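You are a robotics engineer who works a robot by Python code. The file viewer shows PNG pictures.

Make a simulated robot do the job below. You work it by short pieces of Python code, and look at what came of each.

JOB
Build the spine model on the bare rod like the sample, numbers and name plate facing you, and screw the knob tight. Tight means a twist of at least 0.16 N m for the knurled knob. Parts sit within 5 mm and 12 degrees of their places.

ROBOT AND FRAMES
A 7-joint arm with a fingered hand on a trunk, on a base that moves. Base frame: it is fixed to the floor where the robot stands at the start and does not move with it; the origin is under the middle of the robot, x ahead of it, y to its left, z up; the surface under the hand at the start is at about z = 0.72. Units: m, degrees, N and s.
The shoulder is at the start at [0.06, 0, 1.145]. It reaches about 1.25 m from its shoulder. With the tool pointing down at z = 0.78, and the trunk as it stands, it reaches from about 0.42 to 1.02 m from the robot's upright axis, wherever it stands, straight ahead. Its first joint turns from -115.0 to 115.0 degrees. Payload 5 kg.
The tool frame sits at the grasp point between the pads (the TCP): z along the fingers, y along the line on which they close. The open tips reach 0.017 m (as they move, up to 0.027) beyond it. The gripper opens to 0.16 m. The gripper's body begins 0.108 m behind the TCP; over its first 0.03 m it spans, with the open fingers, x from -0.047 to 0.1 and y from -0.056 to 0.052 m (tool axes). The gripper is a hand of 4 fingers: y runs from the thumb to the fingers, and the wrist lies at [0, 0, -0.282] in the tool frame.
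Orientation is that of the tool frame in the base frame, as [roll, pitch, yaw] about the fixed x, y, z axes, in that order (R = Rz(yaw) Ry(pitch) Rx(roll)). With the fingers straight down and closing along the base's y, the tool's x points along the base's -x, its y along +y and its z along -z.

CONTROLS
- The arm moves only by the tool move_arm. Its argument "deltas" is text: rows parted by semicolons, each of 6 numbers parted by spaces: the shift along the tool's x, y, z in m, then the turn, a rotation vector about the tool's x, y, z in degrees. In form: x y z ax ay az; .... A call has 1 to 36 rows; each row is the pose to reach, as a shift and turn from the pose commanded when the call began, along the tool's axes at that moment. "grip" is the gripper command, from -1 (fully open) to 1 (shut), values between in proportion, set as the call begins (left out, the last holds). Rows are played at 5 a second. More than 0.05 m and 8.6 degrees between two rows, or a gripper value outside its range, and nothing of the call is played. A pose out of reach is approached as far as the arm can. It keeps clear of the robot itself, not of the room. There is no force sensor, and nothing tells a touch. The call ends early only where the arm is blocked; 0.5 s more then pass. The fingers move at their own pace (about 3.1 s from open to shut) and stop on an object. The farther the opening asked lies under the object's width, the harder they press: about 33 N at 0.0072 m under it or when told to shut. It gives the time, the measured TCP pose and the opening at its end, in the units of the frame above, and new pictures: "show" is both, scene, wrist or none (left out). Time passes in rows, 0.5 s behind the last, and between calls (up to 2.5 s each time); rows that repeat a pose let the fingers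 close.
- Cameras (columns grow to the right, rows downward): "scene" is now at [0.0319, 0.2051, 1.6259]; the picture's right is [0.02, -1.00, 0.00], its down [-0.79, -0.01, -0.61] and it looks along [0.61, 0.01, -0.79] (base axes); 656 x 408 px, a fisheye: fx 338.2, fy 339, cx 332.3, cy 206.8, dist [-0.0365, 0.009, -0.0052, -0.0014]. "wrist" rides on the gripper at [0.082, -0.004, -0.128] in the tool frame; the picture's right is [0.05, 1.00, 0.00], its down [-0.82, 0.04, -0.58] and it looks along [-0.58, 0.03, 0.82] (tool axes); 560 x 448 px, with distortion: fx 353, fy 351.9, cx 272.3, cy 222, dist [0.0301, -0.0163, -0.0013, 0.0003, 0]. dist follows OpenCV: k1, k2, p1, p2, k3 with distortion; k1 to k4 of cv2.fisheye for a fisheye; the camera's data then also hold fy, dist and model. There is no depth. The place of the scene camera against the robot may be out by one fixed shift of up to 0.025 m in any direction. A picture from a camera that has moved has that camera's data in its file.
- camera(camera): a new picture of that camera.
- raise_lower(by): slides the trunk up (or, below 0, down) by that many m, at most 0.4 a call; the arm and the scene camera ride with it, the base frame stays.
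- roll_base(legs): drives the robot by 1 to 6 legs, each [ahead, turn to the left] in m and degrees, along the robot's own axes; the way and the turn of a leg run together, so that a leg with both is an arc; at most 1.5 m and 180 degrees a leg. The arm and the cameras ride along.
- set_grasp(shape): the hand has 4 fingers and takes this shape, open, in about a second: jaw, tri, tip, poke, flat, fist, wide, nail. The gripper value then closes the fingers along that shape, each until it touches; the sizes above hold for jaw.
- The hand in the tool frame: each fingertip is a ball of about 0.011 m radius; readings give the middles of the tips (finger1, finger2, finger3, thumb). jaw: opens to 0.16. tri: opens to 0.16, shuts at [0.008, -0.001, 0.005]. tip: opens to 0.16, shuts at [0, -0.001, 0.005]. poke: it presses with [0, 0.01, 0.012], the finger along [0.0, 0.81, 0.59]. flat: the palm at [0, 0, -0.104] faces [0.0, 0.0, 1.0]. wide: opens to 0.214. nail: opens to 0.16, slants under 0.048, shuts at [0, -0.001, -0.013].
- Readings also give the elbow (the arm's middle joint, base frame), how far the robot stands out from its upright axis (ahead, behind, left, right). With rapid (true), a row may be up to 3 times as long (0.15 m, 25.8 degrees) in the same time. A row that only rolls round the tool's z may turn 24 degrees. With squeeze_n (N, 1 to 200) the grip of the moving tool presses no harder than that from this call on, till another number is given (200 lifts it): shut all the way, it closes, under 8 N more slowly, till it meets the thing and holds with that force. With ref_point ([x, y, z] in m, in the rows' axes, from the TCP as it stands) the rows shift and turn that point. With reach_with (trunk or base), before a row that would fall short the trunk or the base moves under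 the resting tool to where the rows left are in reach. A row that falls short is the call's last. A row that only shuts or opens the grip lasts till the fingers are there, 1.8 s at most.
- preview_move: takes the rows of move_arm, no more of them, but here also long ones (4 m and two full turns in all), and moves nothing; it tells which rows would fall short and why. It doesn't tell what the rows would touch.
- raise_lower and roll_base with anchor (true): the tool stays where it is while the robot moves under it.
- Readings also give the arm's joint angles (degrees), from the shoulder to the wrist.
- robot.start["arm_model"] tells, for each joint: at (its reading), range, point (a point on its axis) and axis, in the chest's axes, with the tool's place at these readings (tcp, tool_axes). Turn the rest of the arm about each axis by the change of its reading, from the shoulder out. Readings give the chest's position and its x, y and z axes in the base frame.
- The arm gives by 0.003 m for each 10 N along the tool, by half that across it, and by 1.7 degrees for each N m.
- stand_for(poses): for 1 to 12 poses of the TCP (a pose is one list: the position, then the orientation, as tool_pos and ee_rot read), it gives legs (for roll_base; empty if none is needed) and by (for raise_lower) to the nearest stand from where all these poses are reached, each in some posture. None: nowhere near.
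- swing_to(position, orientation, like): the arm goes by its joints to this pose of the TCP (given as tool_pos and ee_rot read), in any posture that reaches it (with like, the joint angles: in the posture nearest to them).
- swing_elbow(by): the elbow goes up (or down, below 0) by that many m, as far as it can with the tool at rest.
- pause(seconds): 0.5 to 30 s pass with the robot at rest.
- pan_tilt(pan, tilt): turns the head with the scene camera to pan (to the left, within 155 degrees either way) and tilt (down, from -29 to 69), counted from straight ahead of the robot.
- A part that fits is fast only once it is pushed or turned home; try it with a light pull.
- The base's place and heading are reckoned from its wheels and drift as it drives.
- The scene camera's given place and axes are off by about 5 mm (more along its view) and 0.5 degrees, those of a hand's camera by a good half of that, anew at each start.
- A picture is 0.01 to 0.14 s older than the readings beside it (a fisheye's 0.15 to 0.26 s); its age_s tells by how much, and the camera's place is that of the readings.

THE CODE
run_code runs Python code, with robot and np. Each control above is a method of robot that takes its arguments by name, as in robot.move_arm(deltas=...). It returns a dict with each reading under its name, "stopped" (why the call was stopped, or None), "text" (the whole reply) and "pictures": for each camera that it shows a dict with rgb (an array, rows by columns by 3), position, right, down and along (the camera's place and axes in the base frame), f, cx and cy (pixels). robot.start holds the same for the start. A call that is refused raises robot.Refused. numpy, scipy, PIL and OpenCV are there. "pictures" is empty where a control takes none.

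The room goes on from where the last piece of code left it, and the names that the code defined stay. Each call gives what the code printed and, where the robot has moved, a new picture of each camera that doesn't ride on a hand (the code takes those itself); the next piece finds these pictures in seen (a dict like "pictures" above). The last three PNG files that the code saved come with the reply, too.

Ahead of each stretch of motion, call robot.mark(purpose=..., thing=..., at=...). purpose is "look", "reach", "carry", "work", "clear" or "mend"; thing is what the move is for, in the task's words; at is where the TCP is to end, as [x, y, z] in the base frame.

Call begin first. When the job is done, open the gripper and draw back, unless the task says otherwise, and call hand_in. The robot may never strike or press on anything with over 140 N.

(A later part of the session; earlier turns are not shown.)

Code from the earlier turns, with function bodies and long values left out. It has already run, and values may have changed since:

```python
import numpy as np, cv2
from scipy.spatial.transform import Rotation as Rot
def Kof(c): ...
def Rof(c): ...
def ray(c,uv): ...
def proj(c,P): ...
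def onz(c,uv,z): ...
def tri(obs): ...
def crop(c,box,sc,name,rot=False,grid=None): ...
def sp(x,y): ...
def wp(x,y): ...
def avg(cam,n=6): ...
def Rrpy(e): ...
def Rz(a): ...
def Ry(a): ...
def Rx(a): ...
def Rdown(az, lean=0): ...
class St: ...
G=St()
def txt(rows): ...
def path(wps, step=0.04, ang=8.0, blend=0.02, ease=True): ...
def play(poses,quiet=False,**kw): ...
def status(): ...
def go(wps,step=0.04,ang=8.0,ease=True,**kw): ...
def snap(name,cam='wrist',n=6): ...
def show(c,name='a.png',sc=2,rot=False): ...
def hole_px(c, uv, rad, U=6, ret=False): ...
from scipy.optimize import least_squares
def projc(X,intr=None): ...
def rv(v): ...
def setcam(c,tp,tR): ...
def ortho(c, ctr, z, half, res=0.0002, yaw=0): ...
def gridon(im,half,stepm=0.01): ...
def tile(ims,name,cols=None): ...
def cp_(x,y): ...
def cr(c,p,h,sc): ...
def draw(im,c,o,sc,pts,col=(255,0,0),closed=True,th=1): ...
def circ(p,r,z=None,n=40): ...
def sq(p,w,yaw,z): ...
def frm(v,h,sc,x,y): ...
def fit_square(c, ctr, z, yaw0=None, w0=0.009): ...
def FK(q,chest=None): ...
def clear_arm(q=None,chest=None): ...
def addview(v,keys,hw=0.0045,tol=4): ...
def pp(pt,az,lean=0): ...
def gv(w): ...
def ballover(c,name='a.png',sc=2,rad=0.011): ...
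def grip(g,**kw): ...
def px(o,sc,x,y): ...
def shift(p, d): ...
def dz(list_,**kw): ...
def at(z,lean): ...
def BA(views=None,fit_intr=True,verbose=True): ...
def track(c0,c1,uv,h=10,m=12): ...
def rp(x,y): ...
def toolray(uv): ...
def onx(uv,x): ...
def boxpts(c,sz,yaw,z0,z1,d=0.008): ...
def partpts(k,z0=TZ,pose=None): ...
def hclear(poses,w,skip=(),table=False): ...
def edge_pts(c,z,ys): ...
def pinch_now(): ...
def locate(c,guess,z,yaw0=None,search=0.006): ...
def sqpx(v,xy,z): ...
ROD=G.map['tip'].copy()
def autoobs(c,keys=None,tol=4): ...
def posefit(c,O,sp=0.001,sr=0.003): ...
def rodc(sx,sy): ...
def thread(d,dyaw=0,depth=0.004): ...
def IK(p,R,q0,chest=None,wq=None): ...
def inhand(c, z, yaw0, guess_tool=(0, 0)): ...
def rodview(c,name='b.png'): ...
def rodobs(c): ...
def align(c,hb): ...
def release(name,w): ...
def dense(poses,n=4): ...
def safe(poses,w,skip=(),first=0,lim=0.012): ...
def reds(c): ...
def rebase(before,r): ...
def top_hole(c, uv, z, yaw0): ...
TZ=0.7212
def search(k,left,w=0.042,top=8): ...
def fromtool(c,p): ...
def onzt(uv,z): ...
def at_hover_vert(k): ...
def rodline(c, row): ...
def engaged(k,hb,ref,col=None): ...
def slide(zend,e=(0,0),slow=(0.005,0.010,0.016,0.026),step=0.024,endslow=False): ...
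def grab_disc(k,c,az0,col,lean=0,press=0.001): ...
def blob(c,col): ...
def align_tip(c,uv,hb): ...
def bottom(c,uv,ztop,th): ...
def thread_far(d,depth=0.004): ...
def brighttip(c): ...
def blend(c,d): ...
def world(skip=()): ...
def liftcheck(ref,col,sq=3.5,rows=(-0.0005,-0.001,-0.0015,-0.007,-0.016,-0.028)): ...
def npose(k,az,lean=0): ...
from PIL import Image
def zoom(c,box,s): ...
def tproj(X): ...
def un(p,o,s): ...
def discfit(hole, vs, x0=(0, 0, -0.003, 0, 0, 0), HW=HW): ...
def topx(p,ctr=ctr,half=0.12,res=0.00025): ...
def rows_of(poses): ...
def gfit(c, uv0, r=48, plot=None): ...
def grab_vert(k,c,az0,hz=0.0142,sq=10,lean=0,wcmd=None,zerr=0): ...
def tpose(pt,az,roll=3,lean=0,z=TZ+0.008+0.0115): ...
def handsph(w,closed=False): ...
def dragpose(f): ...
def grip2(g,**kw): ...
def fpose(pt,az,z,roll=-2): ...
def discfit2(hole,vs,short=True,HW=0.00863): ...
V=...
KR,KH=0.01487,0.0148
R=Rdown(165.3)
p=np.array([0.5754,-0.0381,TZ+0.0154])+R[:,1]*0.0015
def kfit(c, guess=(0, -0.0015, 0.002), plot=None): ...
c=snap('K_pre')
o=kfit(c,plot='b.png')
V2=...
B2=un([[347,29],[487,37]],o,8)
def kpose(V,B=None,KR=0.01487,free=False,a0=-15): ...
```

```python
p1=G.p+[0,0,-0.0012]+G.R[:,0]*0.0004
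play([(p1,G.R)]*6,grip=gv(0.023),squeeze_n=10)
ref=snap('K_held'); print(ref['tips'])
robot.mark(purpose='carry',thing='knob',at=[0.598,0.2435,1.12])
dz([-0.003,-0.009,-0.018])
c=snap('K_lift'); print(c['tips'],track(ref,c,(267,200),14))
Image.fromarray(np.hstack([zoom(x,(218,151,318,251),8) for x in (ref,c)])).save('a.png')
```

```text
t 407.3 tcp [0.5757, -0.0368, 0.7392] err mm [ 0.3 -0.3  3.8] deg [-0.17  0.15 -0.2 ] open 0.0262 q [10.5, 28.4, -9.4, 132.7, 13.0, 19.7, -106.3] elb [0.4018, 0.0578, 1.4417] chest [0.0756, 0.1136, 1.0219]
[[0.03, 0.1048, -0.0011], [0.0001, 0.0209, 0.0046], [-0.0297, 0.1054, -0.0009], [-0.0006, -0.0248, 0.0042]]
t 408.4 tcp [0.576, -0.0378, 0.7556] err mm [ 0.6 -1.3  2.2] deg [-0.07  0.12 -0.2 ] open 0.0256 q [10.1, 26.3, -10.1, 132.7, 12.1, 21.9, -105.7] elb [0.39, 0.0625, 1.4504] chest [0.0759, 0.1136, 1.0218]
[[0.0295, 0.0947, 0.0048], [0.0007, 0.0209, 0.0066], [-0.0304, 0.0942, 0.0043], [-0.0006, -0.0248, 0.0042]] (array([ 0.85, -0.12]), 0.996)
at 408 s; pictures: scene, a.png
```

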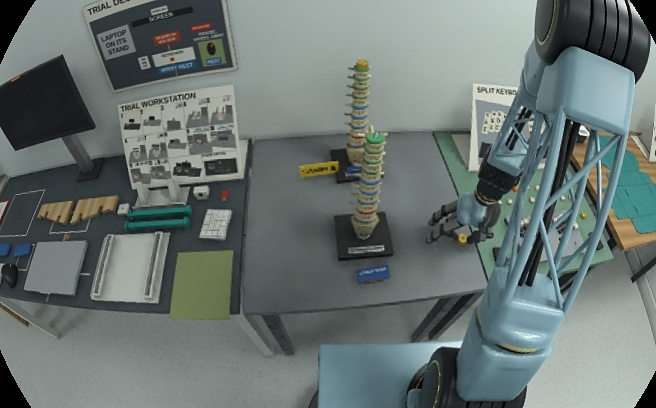

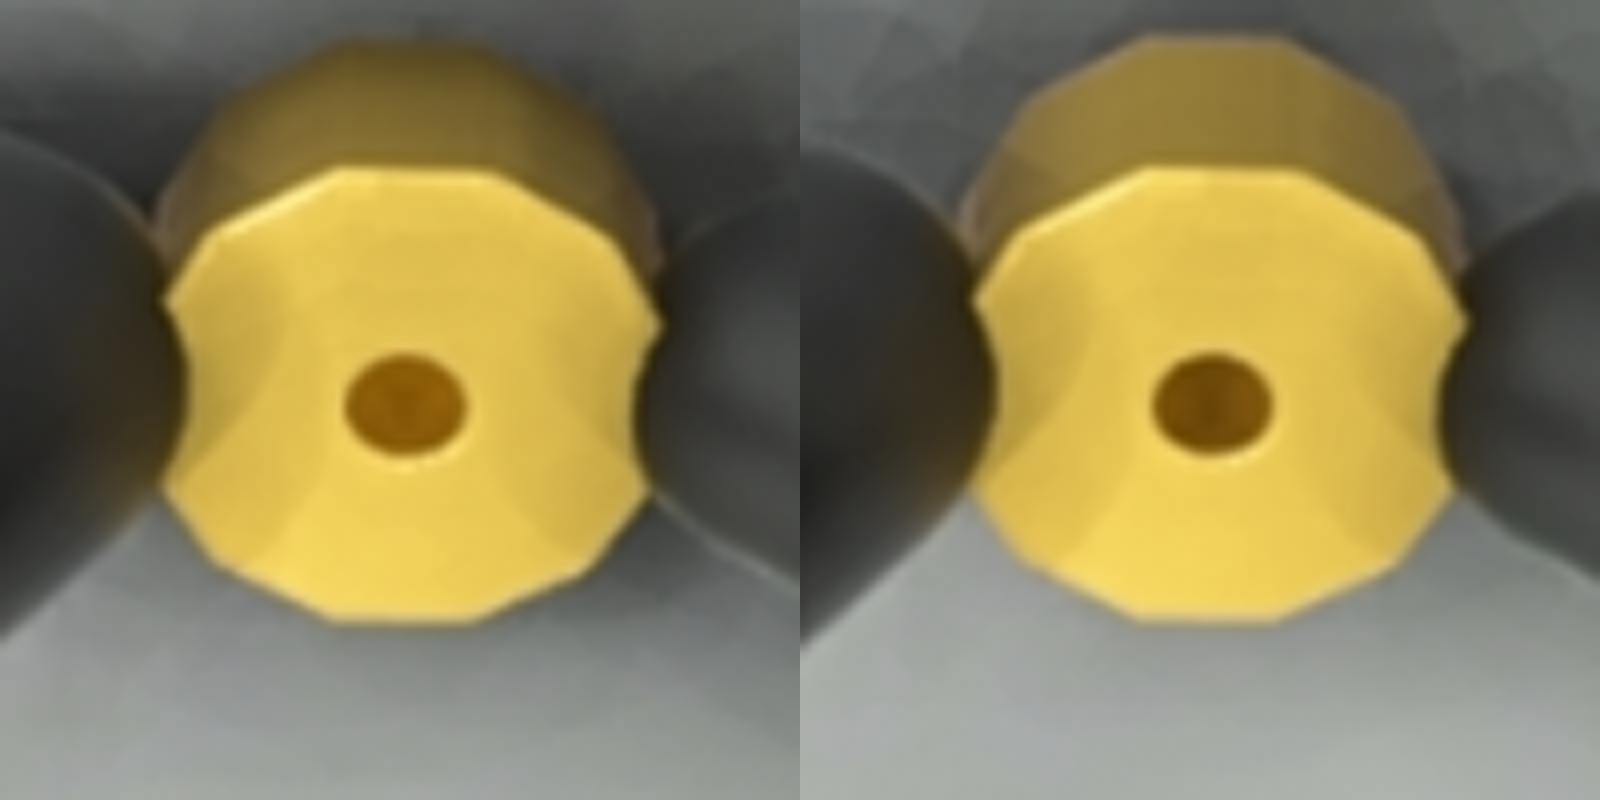

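```python
def kpose2(V,idx,B,KR=0.01487,a0=-15):
    def model(x):
        R=Rot.from_rotvec(np.radians([x[4],x[5],0])).as_matrix(); a=np.radians(x[3]+30*np.arange(12))
        q=np.c_[KR*np.cos(a),KR*np.sin(a),0*a]
        return tproj(x[:3]+q@R.T),tproj(x[:3]+(q+[0,0,KH])@R.T),R
    def res(x):
        T,Bo,R=model(x); return np.r_[(T[idx]-V).ravel(),(Bo[:len(B)]-B).ravel(),x[4:6]/20]
    s=least_squares(res,np.array([0,0,0.003,a0,0,0]),x_scale=[.001]*3+[1,1,1]); R=model(s.x)[2]
    print('top',(s.x[:3]*1000).round(2),'yaw',s.x[3].round(1),'tilt',s.x[4:6].round(1),'bottom',((s.x[:3]+R[:,2]*KH)*1000).round(2),'rms',np.sqrt((s.fun**2).mean()).round(2)); return s.x
for kr in (0.0146,0.01487): x=kpose2(un([[348,168],[500,173],[618,238],[593,569],[474,622],[337,620],[218,561],[217,233]],(218,151),8),[0,1,2,5,6,7,8,11],un([[343,37],[484,40]],(218,151),8),kr)
G.lift=c
hb=np.array([0.0005,-0.0014,0.0162])
R=Rdown(258); hv=ROD+[0,0,0.038]-R@hb
W=[(G.p+[0,0,0.08],G.R),(np.array([0.585,0.0,1.04]),Rdown(210)),(np.array([0.595,0.12,1.165]),Rdown(245)),(hv,R)]
ps=safe(path(W,step=0.04),0.028,('knob',),first=1)
pv=robot.preview_move(deltas=txt(rows_of(ps)))['text']; print(pv[:200]); assert 'every row' in pv
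play(ps); G.left.discard('knob')
c=snap('K_hov',n=10); print(track(G.lift,c,(268,201),14),G.last['opening']); show(c,'a.png'); o=rodview(c)
```

```text
top [ 2.12 -1.19 -1.72] yaw -15.6 tilt [2.  0.6] bottom [ 2.28 -1.69 13.07] rms 0.21
top [ 0.87 -1.14  0.28] yaw -15.6 tilt [2.  0.9] bottom [ 1.1  -1.65 15.07] rms 0.23
clear [(0.043, 'rod'), (0.046, 'stack'), (0.077, 'base')] rows 17
every row is in reach
fingertips at the last pose, as now bent (base frame): [[0.498, 0.235, 1.154], [0.576, 0.249, 1.153], [0.511, 0.294, 1.155], [0.621, 0.239, 1.155]]
t 412.1 tcp [0.5964, 0.2447, 1.1593] err mm [-0.1  0.3  2.7] deg [-0.25  0.26 -0.2 ] open 0.0254 q [-8.4, -2.0, 7.3, 107.4, 0.1, 74.9, -152.2] elb [0.1625, 0.1222, 1.523] chest [0.0758, 0.1139, 1.0219]
(array([ 0.33, -0.1 ]), 0.968) 0.0254
pred corners [[489. 223.]
 [547. 424.]]
at 412 s; pictures: scene, a.png, b.png
```

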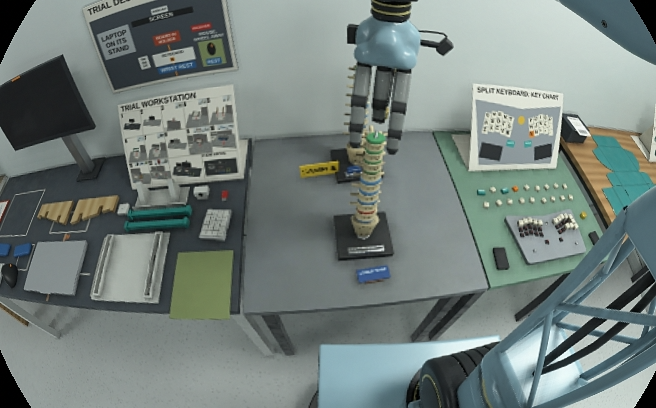

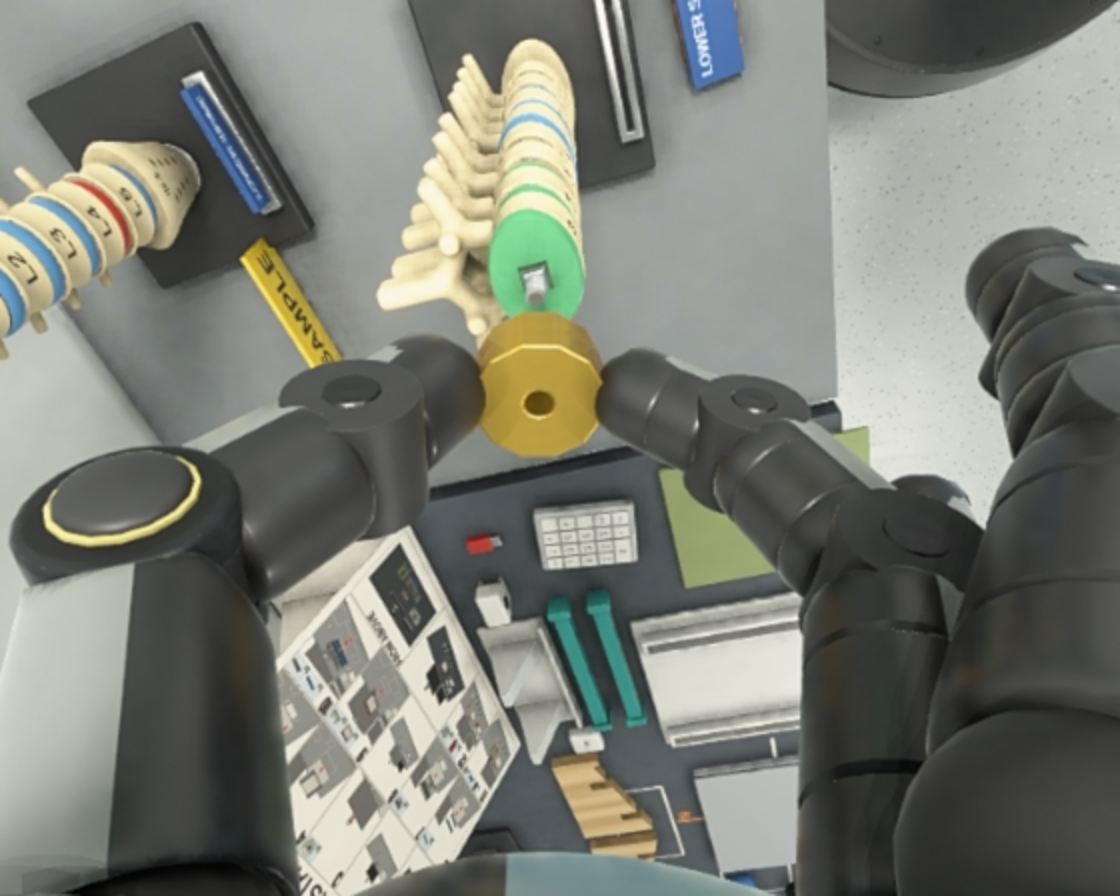

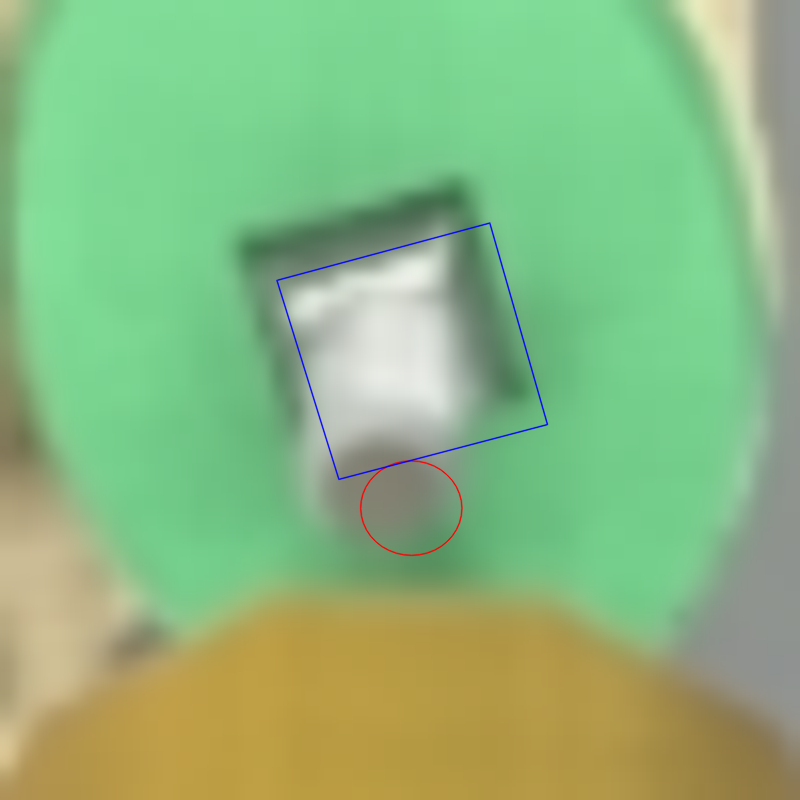

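```python
hb=np.array([0.0005,-0.0015,0.016])
uv=(np.array([380,487])+.5)/16-.5+o
# hand pose: tip pixel + square's corners; height from the disc's size
def edgepts(c,box,s=6,thr=0.5):
    x0,y0,x1,y1=box; im=cv2.resize(c['rgb'][y0:y1,x0:x1].astype(np.float32),None,fx=s,fy=s,interpolation=cv2.INTER_CUBIC)
    g=(im[...,1]-0.5*(im[...,0]+im[...,2]))/(im.sum(2)/3+20); return g
setcam(c,c['cp'],c['cR']); print('disc width px pred', np.ptp(proj(c,np.c_[0.0134*np.cos(np.linspace(0,7,200)),0.018*np.sin(np.linspace(0,7,200)),np.zeros(200)]@Rz(6.4).T+[ROD[0],ROD[1],1.0895])[:,0]), 'seen',(765-12)/16)
c['cp0']=c['cp'].copy(); c['cp']=c['cp']+[0,0,0.0018]
d=align_tip(c,uv,hb); G.ref=c; G.hb=hb
feats={'art':((224,121.5),1.0835),'spin':((193,148),1.072),'hole':None}
crop(c,(180,85,310,185),7,'a.png')
```

```text
disc width px pred 47.4280846645793 seen 47.0625
pose err mm [-1.06  0.15 -0.  ] deg [ 0.    0.01 -0.  ] {'tip': 0.0}
to tip [ 0.001  -0.0001 -0.04  ]
at 412 s; pictures: a.png
```

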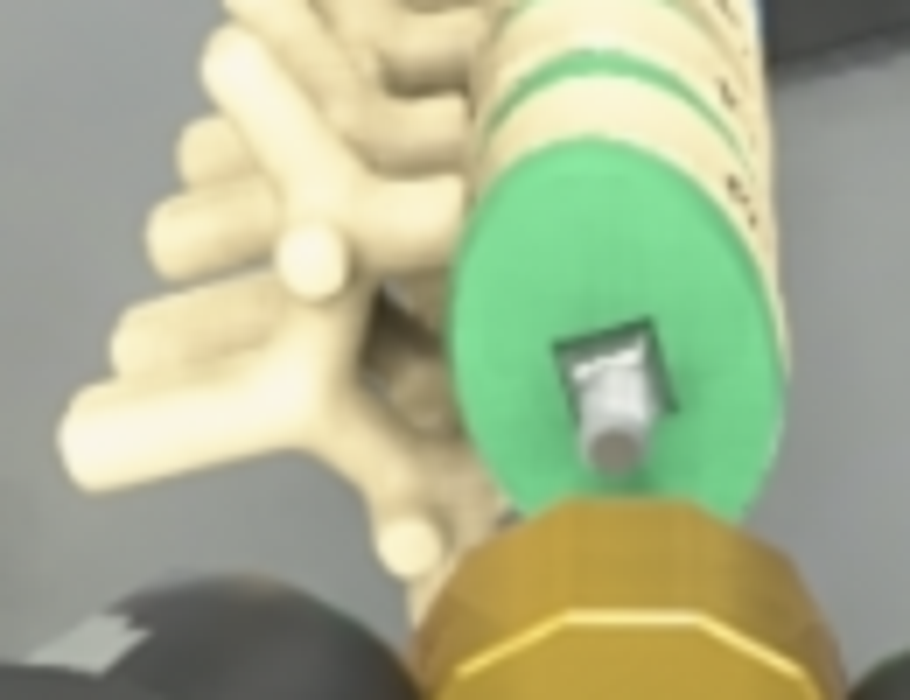

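```python
play([(G.p+[d[0]*f,d[1]*f,-z],G.R) for f,z in((0.6,0.007),(1,0.019),(1,0.029),(1,0.034),(1,0.036))])
c=snap('K_near',n=10); print(track(G.ref,c,(269,201),14)); crop(c,(170,85,320,200),7,'a.png')
```

```text
t 413.4 tcp [0.5977, 0.2426, 1.1251] err mm [ 0.2 -1.6  4.5] deg [-0.03  0.31 -0.2 ] open 0.0254 q [-8.3, -1.2, 7.2, 111.1, 0.1, 70.3, -152.4] elb [0.1648, 0.1235, 1.5195] chest [0.0757, 0.1138, 1.0219]
(array([-0.05,  0.04]), 0.998)
at 413 s; pictures: scene, a.png
```

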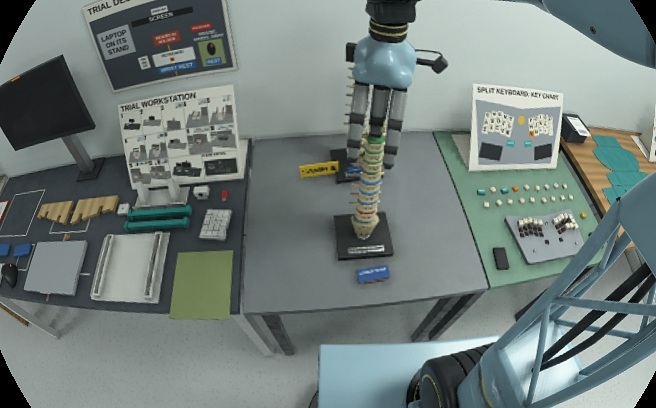

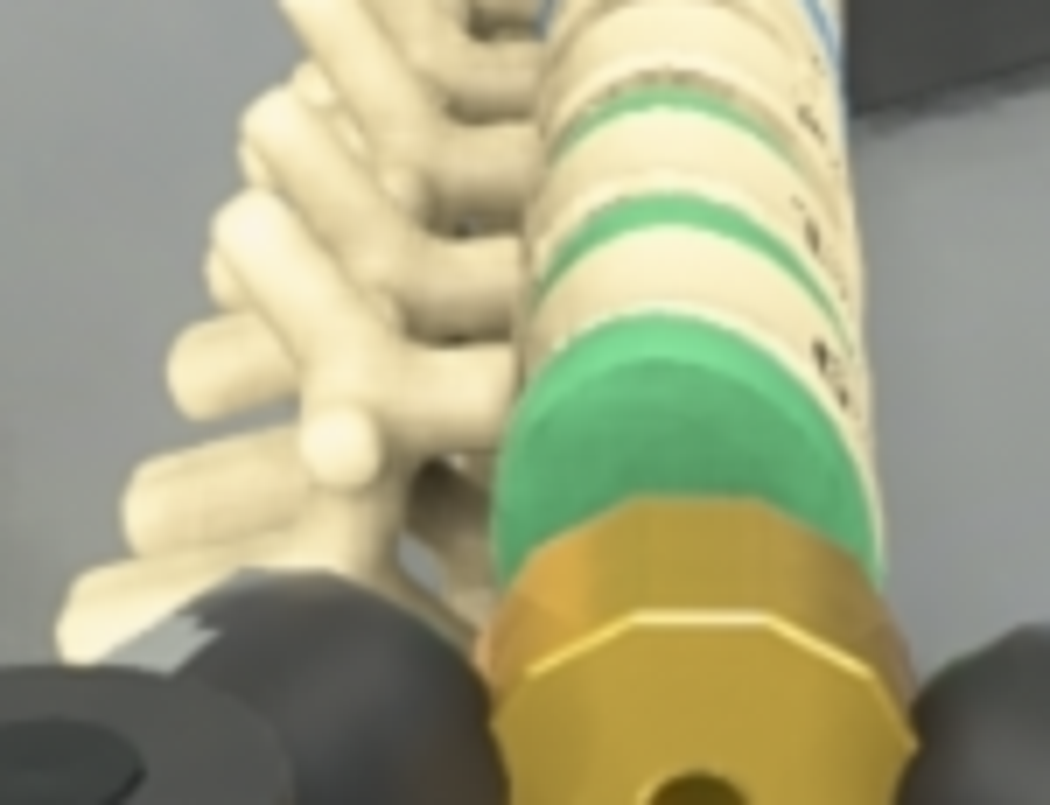

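```python
def gcontour(c,box,seed,vmax,s=6):
    g=edgepts(c,box,s); x0,y0=box[:2]; sv=g[int((seed[1]-y0)*s),int((seed[0]-x0)*s)]
    im=cv2.resize(c['rgb'][box[1]:box[3],box[0]:box[2]].astype(np.float32),None,fx=s,fy=s,interpolation=cv2.INTER_CUBIC); g=im[...,1]-im[...,0]
    sv=g[int((seed[1]-y0)*s),int((seed[0]-x0)*s)]; m=(g>0.5*(sv-12)).astype(np.uint8)
    n,lab=cv2.connectedComponents(m); m=(lab==lab[int((seed[1]-y0)*s),int((seed[0]-x0)*s)]).astype(np.uint8)
    k=max(cv2.findContours(m,cv2.RETR_EXTERNAL,cv2.CHAIN_APPROX_NONE)[0],key=len)[:,0].astype(float); return (k+.5)/s-.5+[x0,y0]
def silh(c,x0,y0,yaw,a,b,ztop=1.0895):
    th=np.linspace(0,2*np.pi,360); E=np.c_[b*np.cos(th),a*np.sin(th),0*th]@Rz(yaw).T+[x0,y0,ztop]
    return cv2.convexHull(np.vstack([proj(c,E),proj(c,E-[0,0,0.008])]).astype(np.float32))
def sdist(H,K): return np.array([cv2.pointPolygonTest(H,(float(u),float(v)),True) for u,v in K])
c1=G.ref; K1=gcontour(c1,(235,95,302,165),(265,120),0); K1=K1[(K1[:,1]<152)][::6]
s1=least_squares(lambda x: sdist(silh(c1,ROD[0]+x[0]/1e3,ROD[1]+x[1]/1e3,x[2],x[3]/1e3,x[4]/1e3),K1),[0,0,6.4,18,13.4],diff_step=None,jac=lambda x:np.array([(sdist(silh(c1,ROD[0]+(x+e)[0]/1e3,ROD[1]+(x+e)[1]/1e3,(x+e)[2],(x+e)[3]/1e3,(x+e)[4]/1e3),K1)-sdist(silh(c1,ROD[0]+(x-e)[0]/1e3,ROD[1]+(x-e)[1]/1e3,(x-e)[2],(x-e)[3]/1e3,(x-e)[4]/1e3),K1))/0.1 for e in np.eye(5)*0.05]).T,loss='soft_l1',f_scale=0.2)
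print('disc',s1.x.round(2),np.abs(s1.fun).mean().round(2)); DX=(ROD[0]+s1.x[0]/1e3,ROD[1]+s1.x[1]/1e3,s1.x[2],s1.x[3]/1e3,s1.x[4]/1e3)
ART=onz(c1,[un([311,262],(180,85),7)],1.084)[0]; SPN=onz(c1,[un([92,492],(180,85),7)],1.07)[0]
K2=gcontour(c,(232,122,305,175),(265,135),0); K2=K2[(K2[:,1]<153)|((K2[:,1]<163)&(np.abs(K2[:,0]-268)>24))][::6]
ua=un([340,447],(170,85),7)
def r2(x):
    setcam(c,c['cp']+x/1e3,c['cR']); return np.r_[sdist(silh(c,*DX),K2),(proj(c,ART)[0]-ua)*4,(x[2]-3)/1.0]
s2=least_squares(r2,[0,0,3.],jac=lambda x:np.array([(r2(x+e)-r2(x-e))/0.1 for e in np.eye(3)*0.05]).T,loss='soft_l1',f_scale=0.3); r2(s2.x)
print('hand err',s2.x.round(2),np.abs(s2.fun[:-3]).mean().round(2),s2.fun[-3:].round(2)); d2=ROD-(c['ep']+c['eR']@hb); print('to tip',d2)
```

```text
disc [-0.21 -1.03  9.54 17.52 13.35] 0.11
hand err [-1.91 -1.91  4.03] 0.12 [-0.17  3.23  1.03]
to tip [ 0.0009  0.0021 -0.0062]
at 413 s; pictures: none, as the robot has not moved
```

```python
def handerr(c,zprior,sz=1.0,seedv=135):
    K2=gcontour(c,(232,122,305,185),(265,seedv),0); K2=K2[(K2[:,1]<153)|((K2[:,1]<163)&(np.abs(K2[:,0]-268)>24))][::6]
    def r2(x):
        setcam(c,c['cp']+x/1e3,c['cR']); return np.r_[sdist(silh(c,*DX),K2),(x[2]-zprior)/sz]
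    s=least_squares(r2,[-1,-1,zprior],jac=lambda x:np.array([(r2(x+e)-r2(x-e))/0.1 for e in np.eye(3)*0.05]).T,loss='soft_l1',f_scale=0.3); r2(s.x)
    d=ROD-(c['ep']+c['eR']@hb); print('hand err',s.x.round(2),np.abs(s.fun[:-1]).mean().round(2),'to tip',d); return d
play([(G.p+[0.0008,0.0019,-z],G.R) for z in (0.002,0.004)])
c=snap('K_near2',n=10); print(track(G.ref,c,(269,201),14)); crop(c,(170,85,320,200),7,'a.png'); d=handerr(c,3.5,0.3,139)
```

```text
t 414.1 tcp [0.5986, 0.2463, 1.1198] err mm [0.3 0.2 3.2] deg [-0.06  0.22 -0.2 ] open 0.0254 q [-8.5, -0.9, 7.4, 111.1, 0.1, 69.9, -152.0] elb [0.1704, 0.124, 1.5201] chest [0.0757, 0.1137, 1.0219]
(array([0.01, 0.31]), 0.984)
hand err [-1.24  0.15  3.44] 0.16 to tip [-0.0006 -0.0019 -0.0016]
at 414 s; pictures: scene, a.png
```

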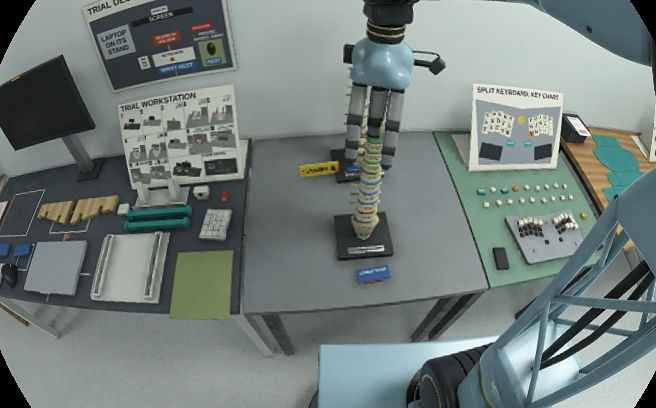

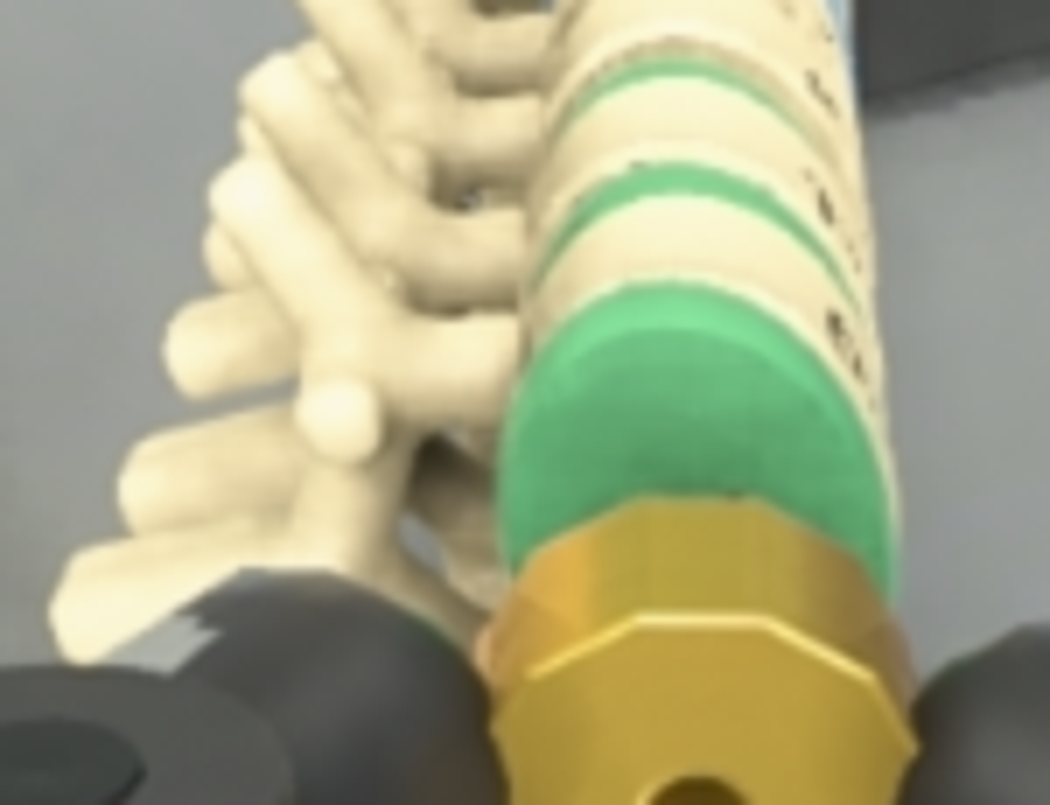

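```python
play([(G.p+[-0.0004,-0.0012,-z],G.R) for z in (0.0005,0.001)])
c=snap('K_near3',n=10); print(track(G.ref,c,(269,201),14)); d=handerr(c,3.3,0.3,139)
```

```text
t 414.9 tcp [0.5972, 0.2458, 1.1204] err mm [-0.7  0.9  4.8] deg [ 0.02  0.1  -0.1 ] open 0.0256 q [-8.4, -1.0, 7.3, 111.4, 0.2, 69.7, -152.2] elb [0.1654, 0.1246, 1.5226] chest [0.0754, 0.1138, 1.0219]
(array([-0.12,  1.25]), 0.985)
hand err [-1.59  0.14  3.3 ] 0.14 to tip [ 0.0001 -0.0007 -0.0005]
at 415 s; pictures: scene
```

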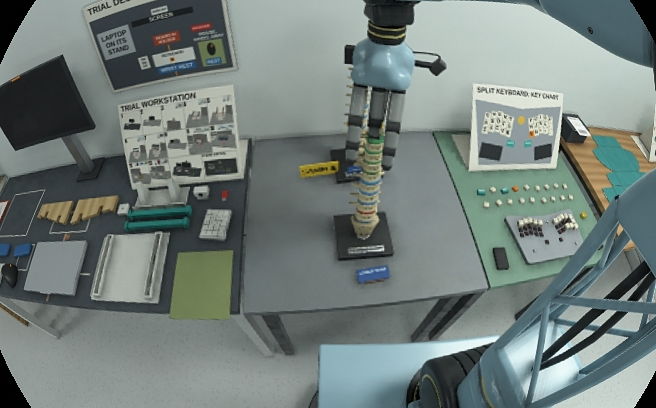

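```python
c=snap('K_near3',n=10); print(track(G.ref,c,(269,201),14),track(G.ref,c,(269,172),7),track(G.ref,c,(269,226),6))
Image.fromarray(np.hstack([zoom(x,(218,141,318,241),8) for x in (G.pics['K_near'],c)])).save('a.png')
```

```text
(array([-0.12,  1.24]), 0.985) (array([3.67, 0.72]), 0.936) (array([-2.52,  1.03]), 0.907)
at 415 s; pictures: a.png
```

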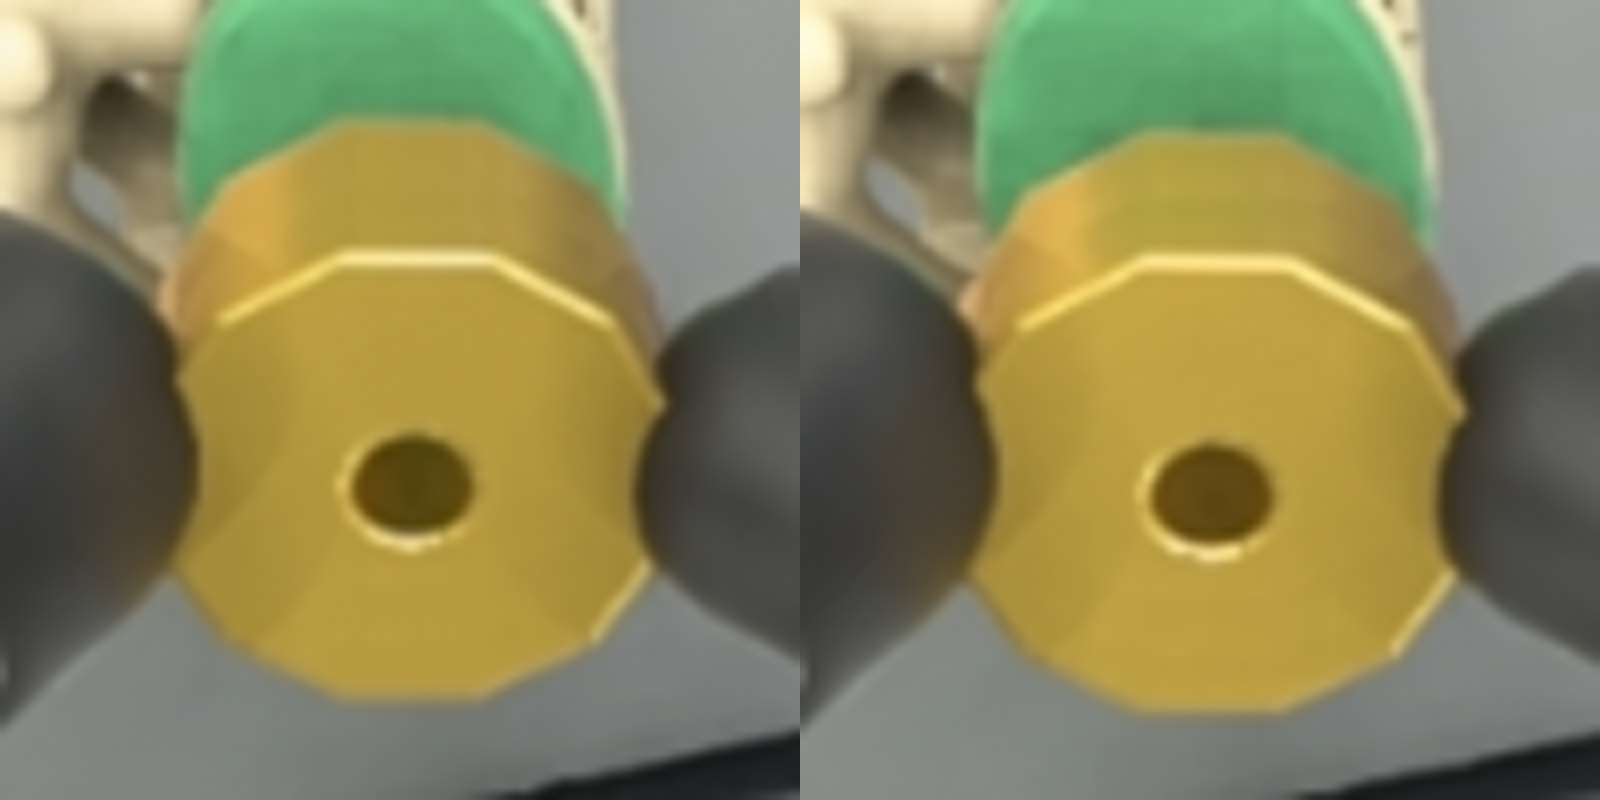

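```python
def azof(R): return np.degrees(np.arctan2(R[1,0],R[0,0]))
def screwrows(deg,feed,step=8.4,ax=None,shift=(0,0)):
    ax=hb if ax is None else ax; n=int(np.ceil(abs(deg)/step)); c0=G.p+G.R@ax; out=[]
    for f in np.arange(1,n+1)/n:
        R=Rz(-deg*f)@G.R; out.append((c0+[shift[0]*min(1,3*f),shift[1]*min(1,3*f),-feed*f]-R@ax,R))
    return out
def discoff(c,zprior=3.3,sz=0.5,plot='a.png',vmax=163):
    box=(215,105,325,200); s=6
    im=cv2.resize(c['rgb'][box[1]:box[3],box[0]:box[2]].astype(np.float32),None,fx=s,fy=s,interpolation=cv2.INTER_CUBIC); g=im[...,1]-im[...,0]
    seed=(268,148); sj,si=int((seed[1]-box[1])*s),int((seed[0]-box[0])*s); sv=g[sj,si]; m=(g>0.5*(sv-12)).astype(np.uint8)
    n,lab=cv2.connectedComponents(m); m=(lab==lab[sj,si]).astype(np.uint8)
    k=max(cv2.findContours(m,cv2.RETR_EXTERNAL,cv2.CHAIN_APPROX_NONE)[0],key=len)[:,0].astype(float); K=(k+.5)/s-.5+box[:2]
    knob=tproj([hb+[0.0175*np.cos(a),0.0175*np.sin(a),-z] for a in np.linspace(0,6.3,40) for z in (-0.001,0.016)]).astype(np.float32); H=cv2.convexHull(knob)
    K=K[(sdist(H,K)<0)&(K[:,1]<vmax)][::5]
    def r2(x):
        setcam(c,c['cp']+x/1e3,c['cR']); return np.r_[sdist(silh(c,*DX),K),(x[2]-zprior)/sz]
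    f=least_squares(r2,[-1,0,zprior],jac=lambda x:np.array([(r2(x+e)-r2(x-e))/0.1 for e in np.eye(3)*0.05]).T,loss='soft_l1',f_scale=0.3); r2(f.x)
    d=ROD-(c['ep']+c['eR']@hb); print('hand err',f.x.round(2),np.abs(f.fun[:-1]).mean().round(2),'to tip',d,'in tool',c['eR'].T@d)
    if plot:
        b=(195,105,345,245); out=zoom(c,b,6).copy()
        for u in K: cv2.circle(out,tuple(((u-b[:2]+.5)*6).astype(int)),1,(255,0,0),-1)
        Image.fromarray(out).save(plot)
    return d
G.k0=c
robot.mark(purpose='work',thing='knob',at=G.p.round(4).tolist())
play(screwrows(90,0.0006,shift=(0,-0.0004)))
c=snap('K_90',n=8); print(track(G.ref,c,(269,201),10)); d=discoff(c)
```

```text
t 417.5 tcp [0.5995, 0.2448, 1.1177] err mm [-0.6 -0.3  2.7] deg [ 0.04  0.2  -0.2 ] open 0.0255 q [-7.6, -0.8, 8.0, 111.3, 0.1, 69.6, -62.1] elb [0.1695, 0.1221, 1.5226] chest [0.0755, 0.1138, 1.0218]
(array([-0.35,  0.38]), 0.953)
hand err [  4.13  -2.05 -10.61] 0.12 to tip [-0.0056  0.0019  0.014 ] in tool [ 0.0059  0.0007 -0.014 ]
at 417 s; pictures: scene, a.png
```

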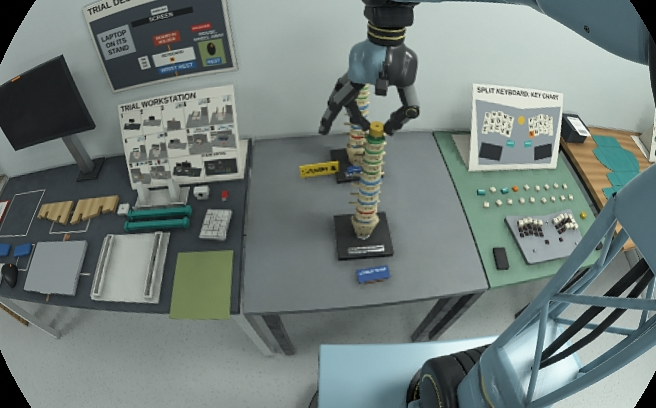

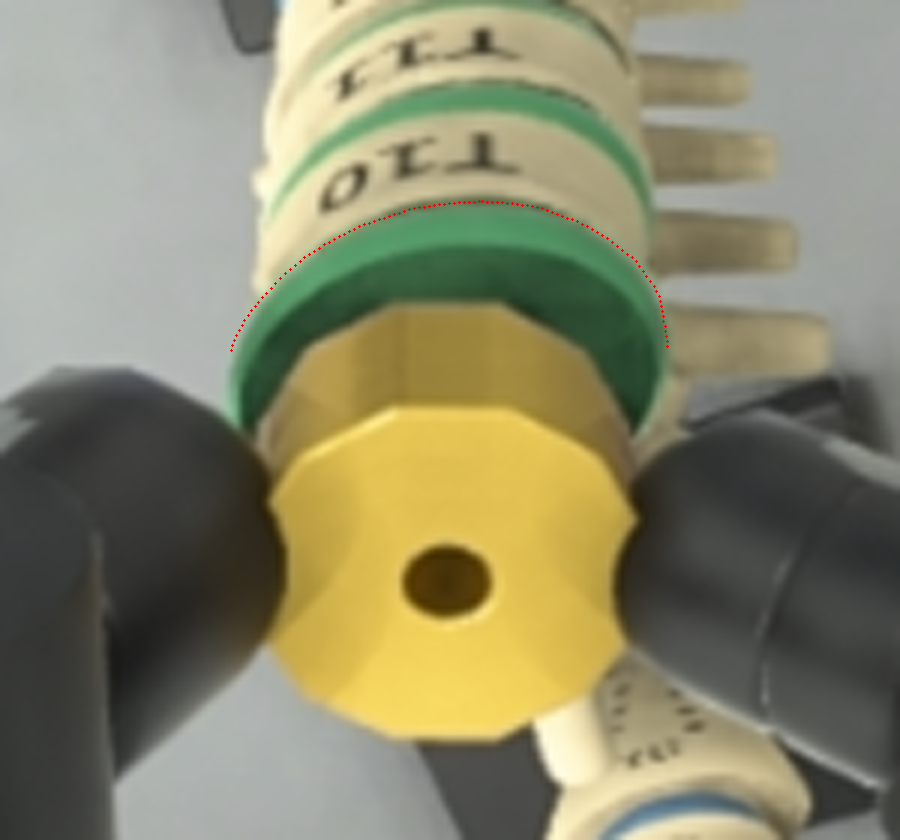

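```python
def nj(f,h=0.05): return lambda x:np.array([(f(x+e)-f(x-e))/(2*h) for e in np.eye(len(x))*h]).T
f1=lambda x: sdist(silh(c1,ROD[0]+x[0]/1e3,ROD[1]+x[1]/1e3,x[2],0.0183,x[3]/1e3),K1)
s1=least_squares(f1,[0,0,8,13.4],jac=nj(f1),loss='soft_l1',f_scale=0.2); print(s1.x.round(2),np.abs(s1.fun).mean())
DX=(ROD[0]+s1.x[0]/1e3,ROD[1]+s1.x[1]/1e3,s1.x[2],0.0183,s1.x[3]/1e3)
for zp in (1,2,3): discoff(c,zp,0.01)
```

```text
[-0.22 -0.36  8.22 13.38] 0.18494370822724113
hand err [-0.54 -0.49  1.  ] 0.26 to tip [-0.0009  0.0003  0.0024] in tool [ 0.001   0.0001 -0.0024]
hand err [-0.93 -0.42  2.  ] 0.3 to tip [-0.0005  0.0003  0.0014] in tool [ 0.0006  0.0002 -0.0014]
hand err [-1.32 -0.35  3.  ] 0.34 to tip [-0.0001  0.0002  0.0004] in tool [ 0.0002  0.0002 -0.0004]
at 417 s; pictures: a.png
```

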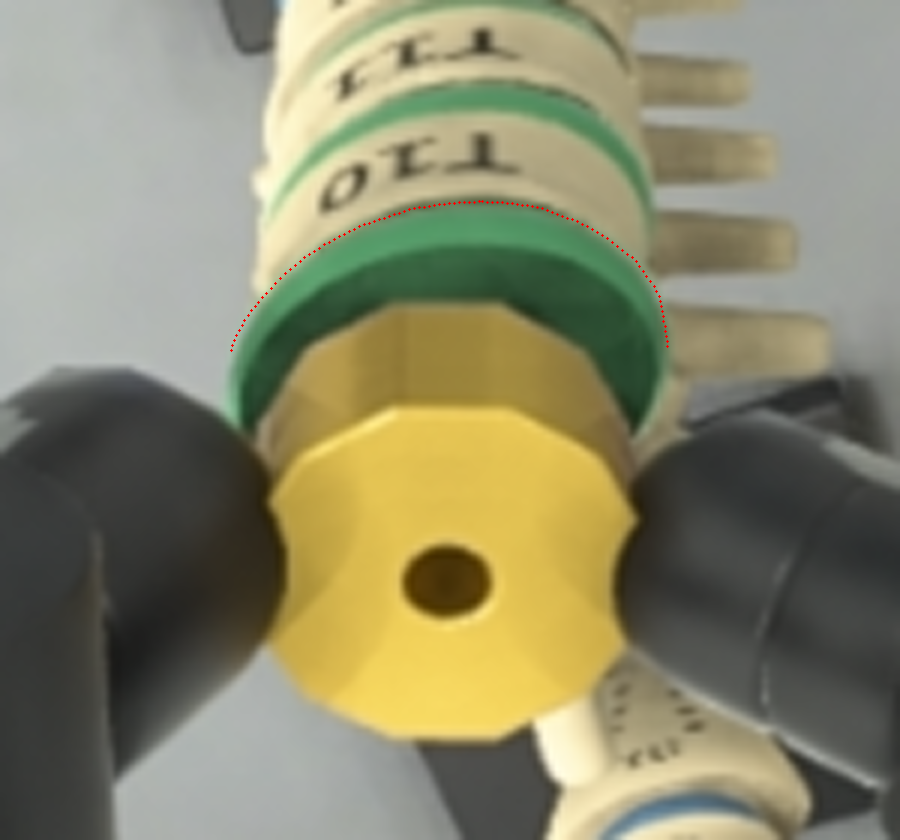

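```python
rows=screwrows(110,0.0006); rows=[(p+[0,0,-0.0014*min(1,(i+1)/3)],R) for i,(p,R) in enumerate(rows)]
play(rows)
c=snap('K_200',n=8); print(track(G.ref,c,(269,201),10),c['tips'][1],c['tips'][3]); d=discoff(c,2.5,0.01)
```

```text
t 420.6 tcp [0.5992, 0.2427, 1.1164] err mm [-1.1  0.2  3.4] deg [ 0.17 -0.11  0.  ] open 0.0255 q [-6.6, -0.9, 8.6, 111.7, 0.3, 69.1, 47.2] elb [0.1711, 0.1236, 1.5187] chest [0.0757, 0.1139, 1.0218]
(array([-0.91,  0.36]), 0.945) [0.0001, 0.0211, 0.0068] [-0.0006, -0.0248, 0.0042]
hand err [  1.37 -16.4    2.5 ] 7.54 to tip [-0.0028  0.0163  0.0029] in tool [ 0.0123 -0.011  -0.0029]
at 421 s; pictures: scene, a.png
```

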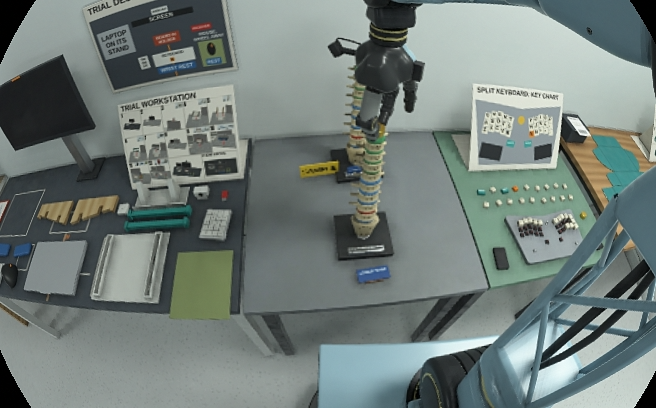

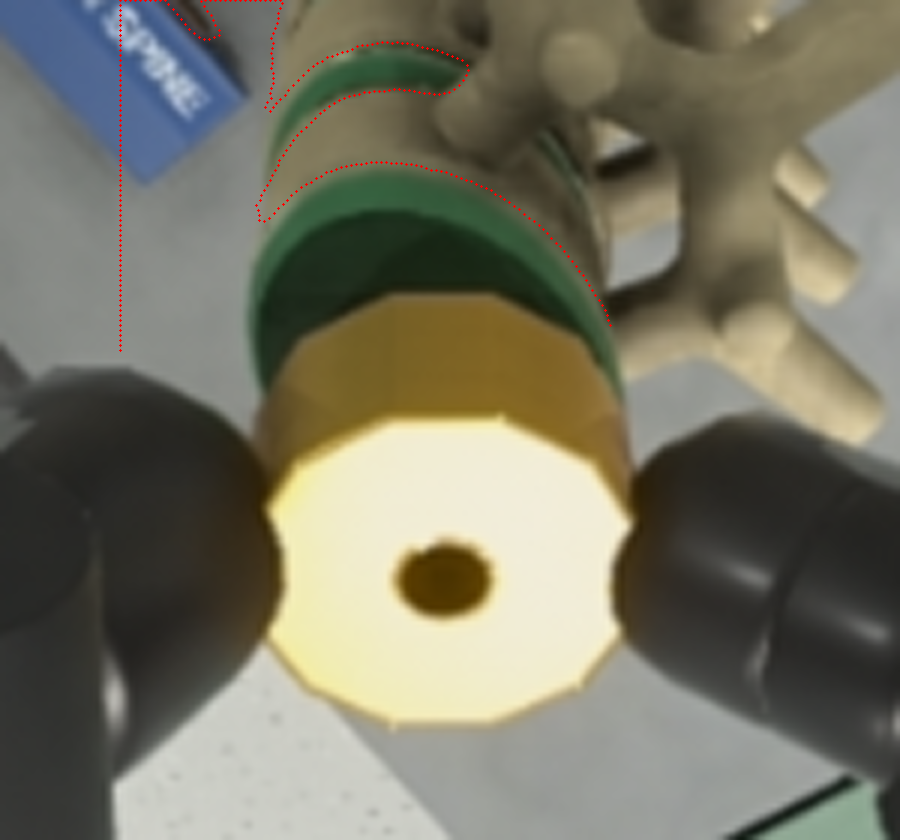

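```python
def discoff(c,zprior=3.3,sz=0.01,plot='a.png',vmax=170,seed=(268,148)):
    box=(215,105,325,200); s=6
    im=cv2.resize(c['rgb'][box[1]:box[3],box[0]:box[2]].astype(np.float32),None,fx=s,fy=s,interpolation=cv2.INTER_CUBIC); g=(im[...,1]-im[...,0])/(im[...,1]+im[...,0]+10)
    sj,si=int((seed[1]-box[1])*s),int((seed[0]-box[0])*s); m=((g>0.075)&(im[...,1]>im[...,2])).astype(np.uint8)
    n,lab=cv2.connectedComponents(m); m=(lab==lab[sj,si]).astype(np.uint8)
    k=max(cv2.findContours(m,cv2.RETR_EXTERNAL,cv2.CHAIN_APPROX_NONE)[0],key=len)[:,0].astype(float); K=(k+.5)/s-.5+box[:2]
    knob=tproj([hb+[0.0175*np.cos(a),0.0175*np.sin(a),-z] for a in np.linspace(0,6.3,40) for z in (-0.001,0.016)]).astype(np.float32); H=cv2.convexHull(knob)
    K=K[(sdist(H,K)<0)&(K[:,1]<vmax)][::5]
    def r2(x):
        setcam(c,c['cp']+x/1e3,c['cR']); return np.r_[sdist(silh(c,*DX),K),(x[2]-zprior)/sz]
    f=least_squares(r2,[-1,0,zprior],jac=nj(r2),loss='soft_l1',f_scale=0.3); r2(f.x)
    d=ROD-(c['ep']+c['eR']@hb); print('hand err',f.x.round(2),np.abs(f.fun[:-1]).mean().round(2),'to tip',d,'in tool',c['eR'].T@d)
    if plot:
        b=(195,105,345,245); out=zoom(c,b,6).copy()
        for u in K: cv2.circle(out,tuple(((u-b[:2]+.5)*6).astype(int)),1,(255,0,0),-1)
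        Image.fromarray(out).save(plot)
    return d
for zp in (1.5,2.5,3.5): d=discoff(c,zp)
x=kpose2(un([[388,420],[503,418],[596,464],[581,687],[492,723],[393,726],[306,688],[295,466]],(195,105),6),[0,1,2,5,6,7,8,11],un([[392,293],[497,293]],(195,105),6),0.015)
x=kpose2(un([[397,406],[508,408],[602,457],[580,701],[492,741],[388,739],[300,697],[303,453]],(195,105),6),[0,1,2,5,6,7,8,11],un([[398,300],[503,302]],(195,105),6),0.015)
```

```text
hand err [-2.16 -2.    1.5 ] 0.24 to tip [0.0007 0.0019 0.0039] in tool [ 0.0019 -0.0004 -0.0039]
hand err [-1.93 -1.7   2.5 ] 0.21 to tip [0.0005 0.0016 0.0029] in tool [ 0.0016 -0.0004 -0.0029]
hand err [-1.7 -1.4  3.5] 0.19 to tip [0.0002 0.0013 0.0019] in tool [ 0.0012 -0.0005 -0.0019]
top [ 0.01 -1.33  1.7 ] yaw -17.1 tilt [1.4 8.7] bottom [ 2.25 -1.69 16.32] rms 0.34
top [ 0.42 -1.21  0.9 ] yaw -15.6 tilt [1.4 2.6] bottom [ 1.08 -1.58 15.68] rms 0.35
at 421 s; pictures: a.png
```

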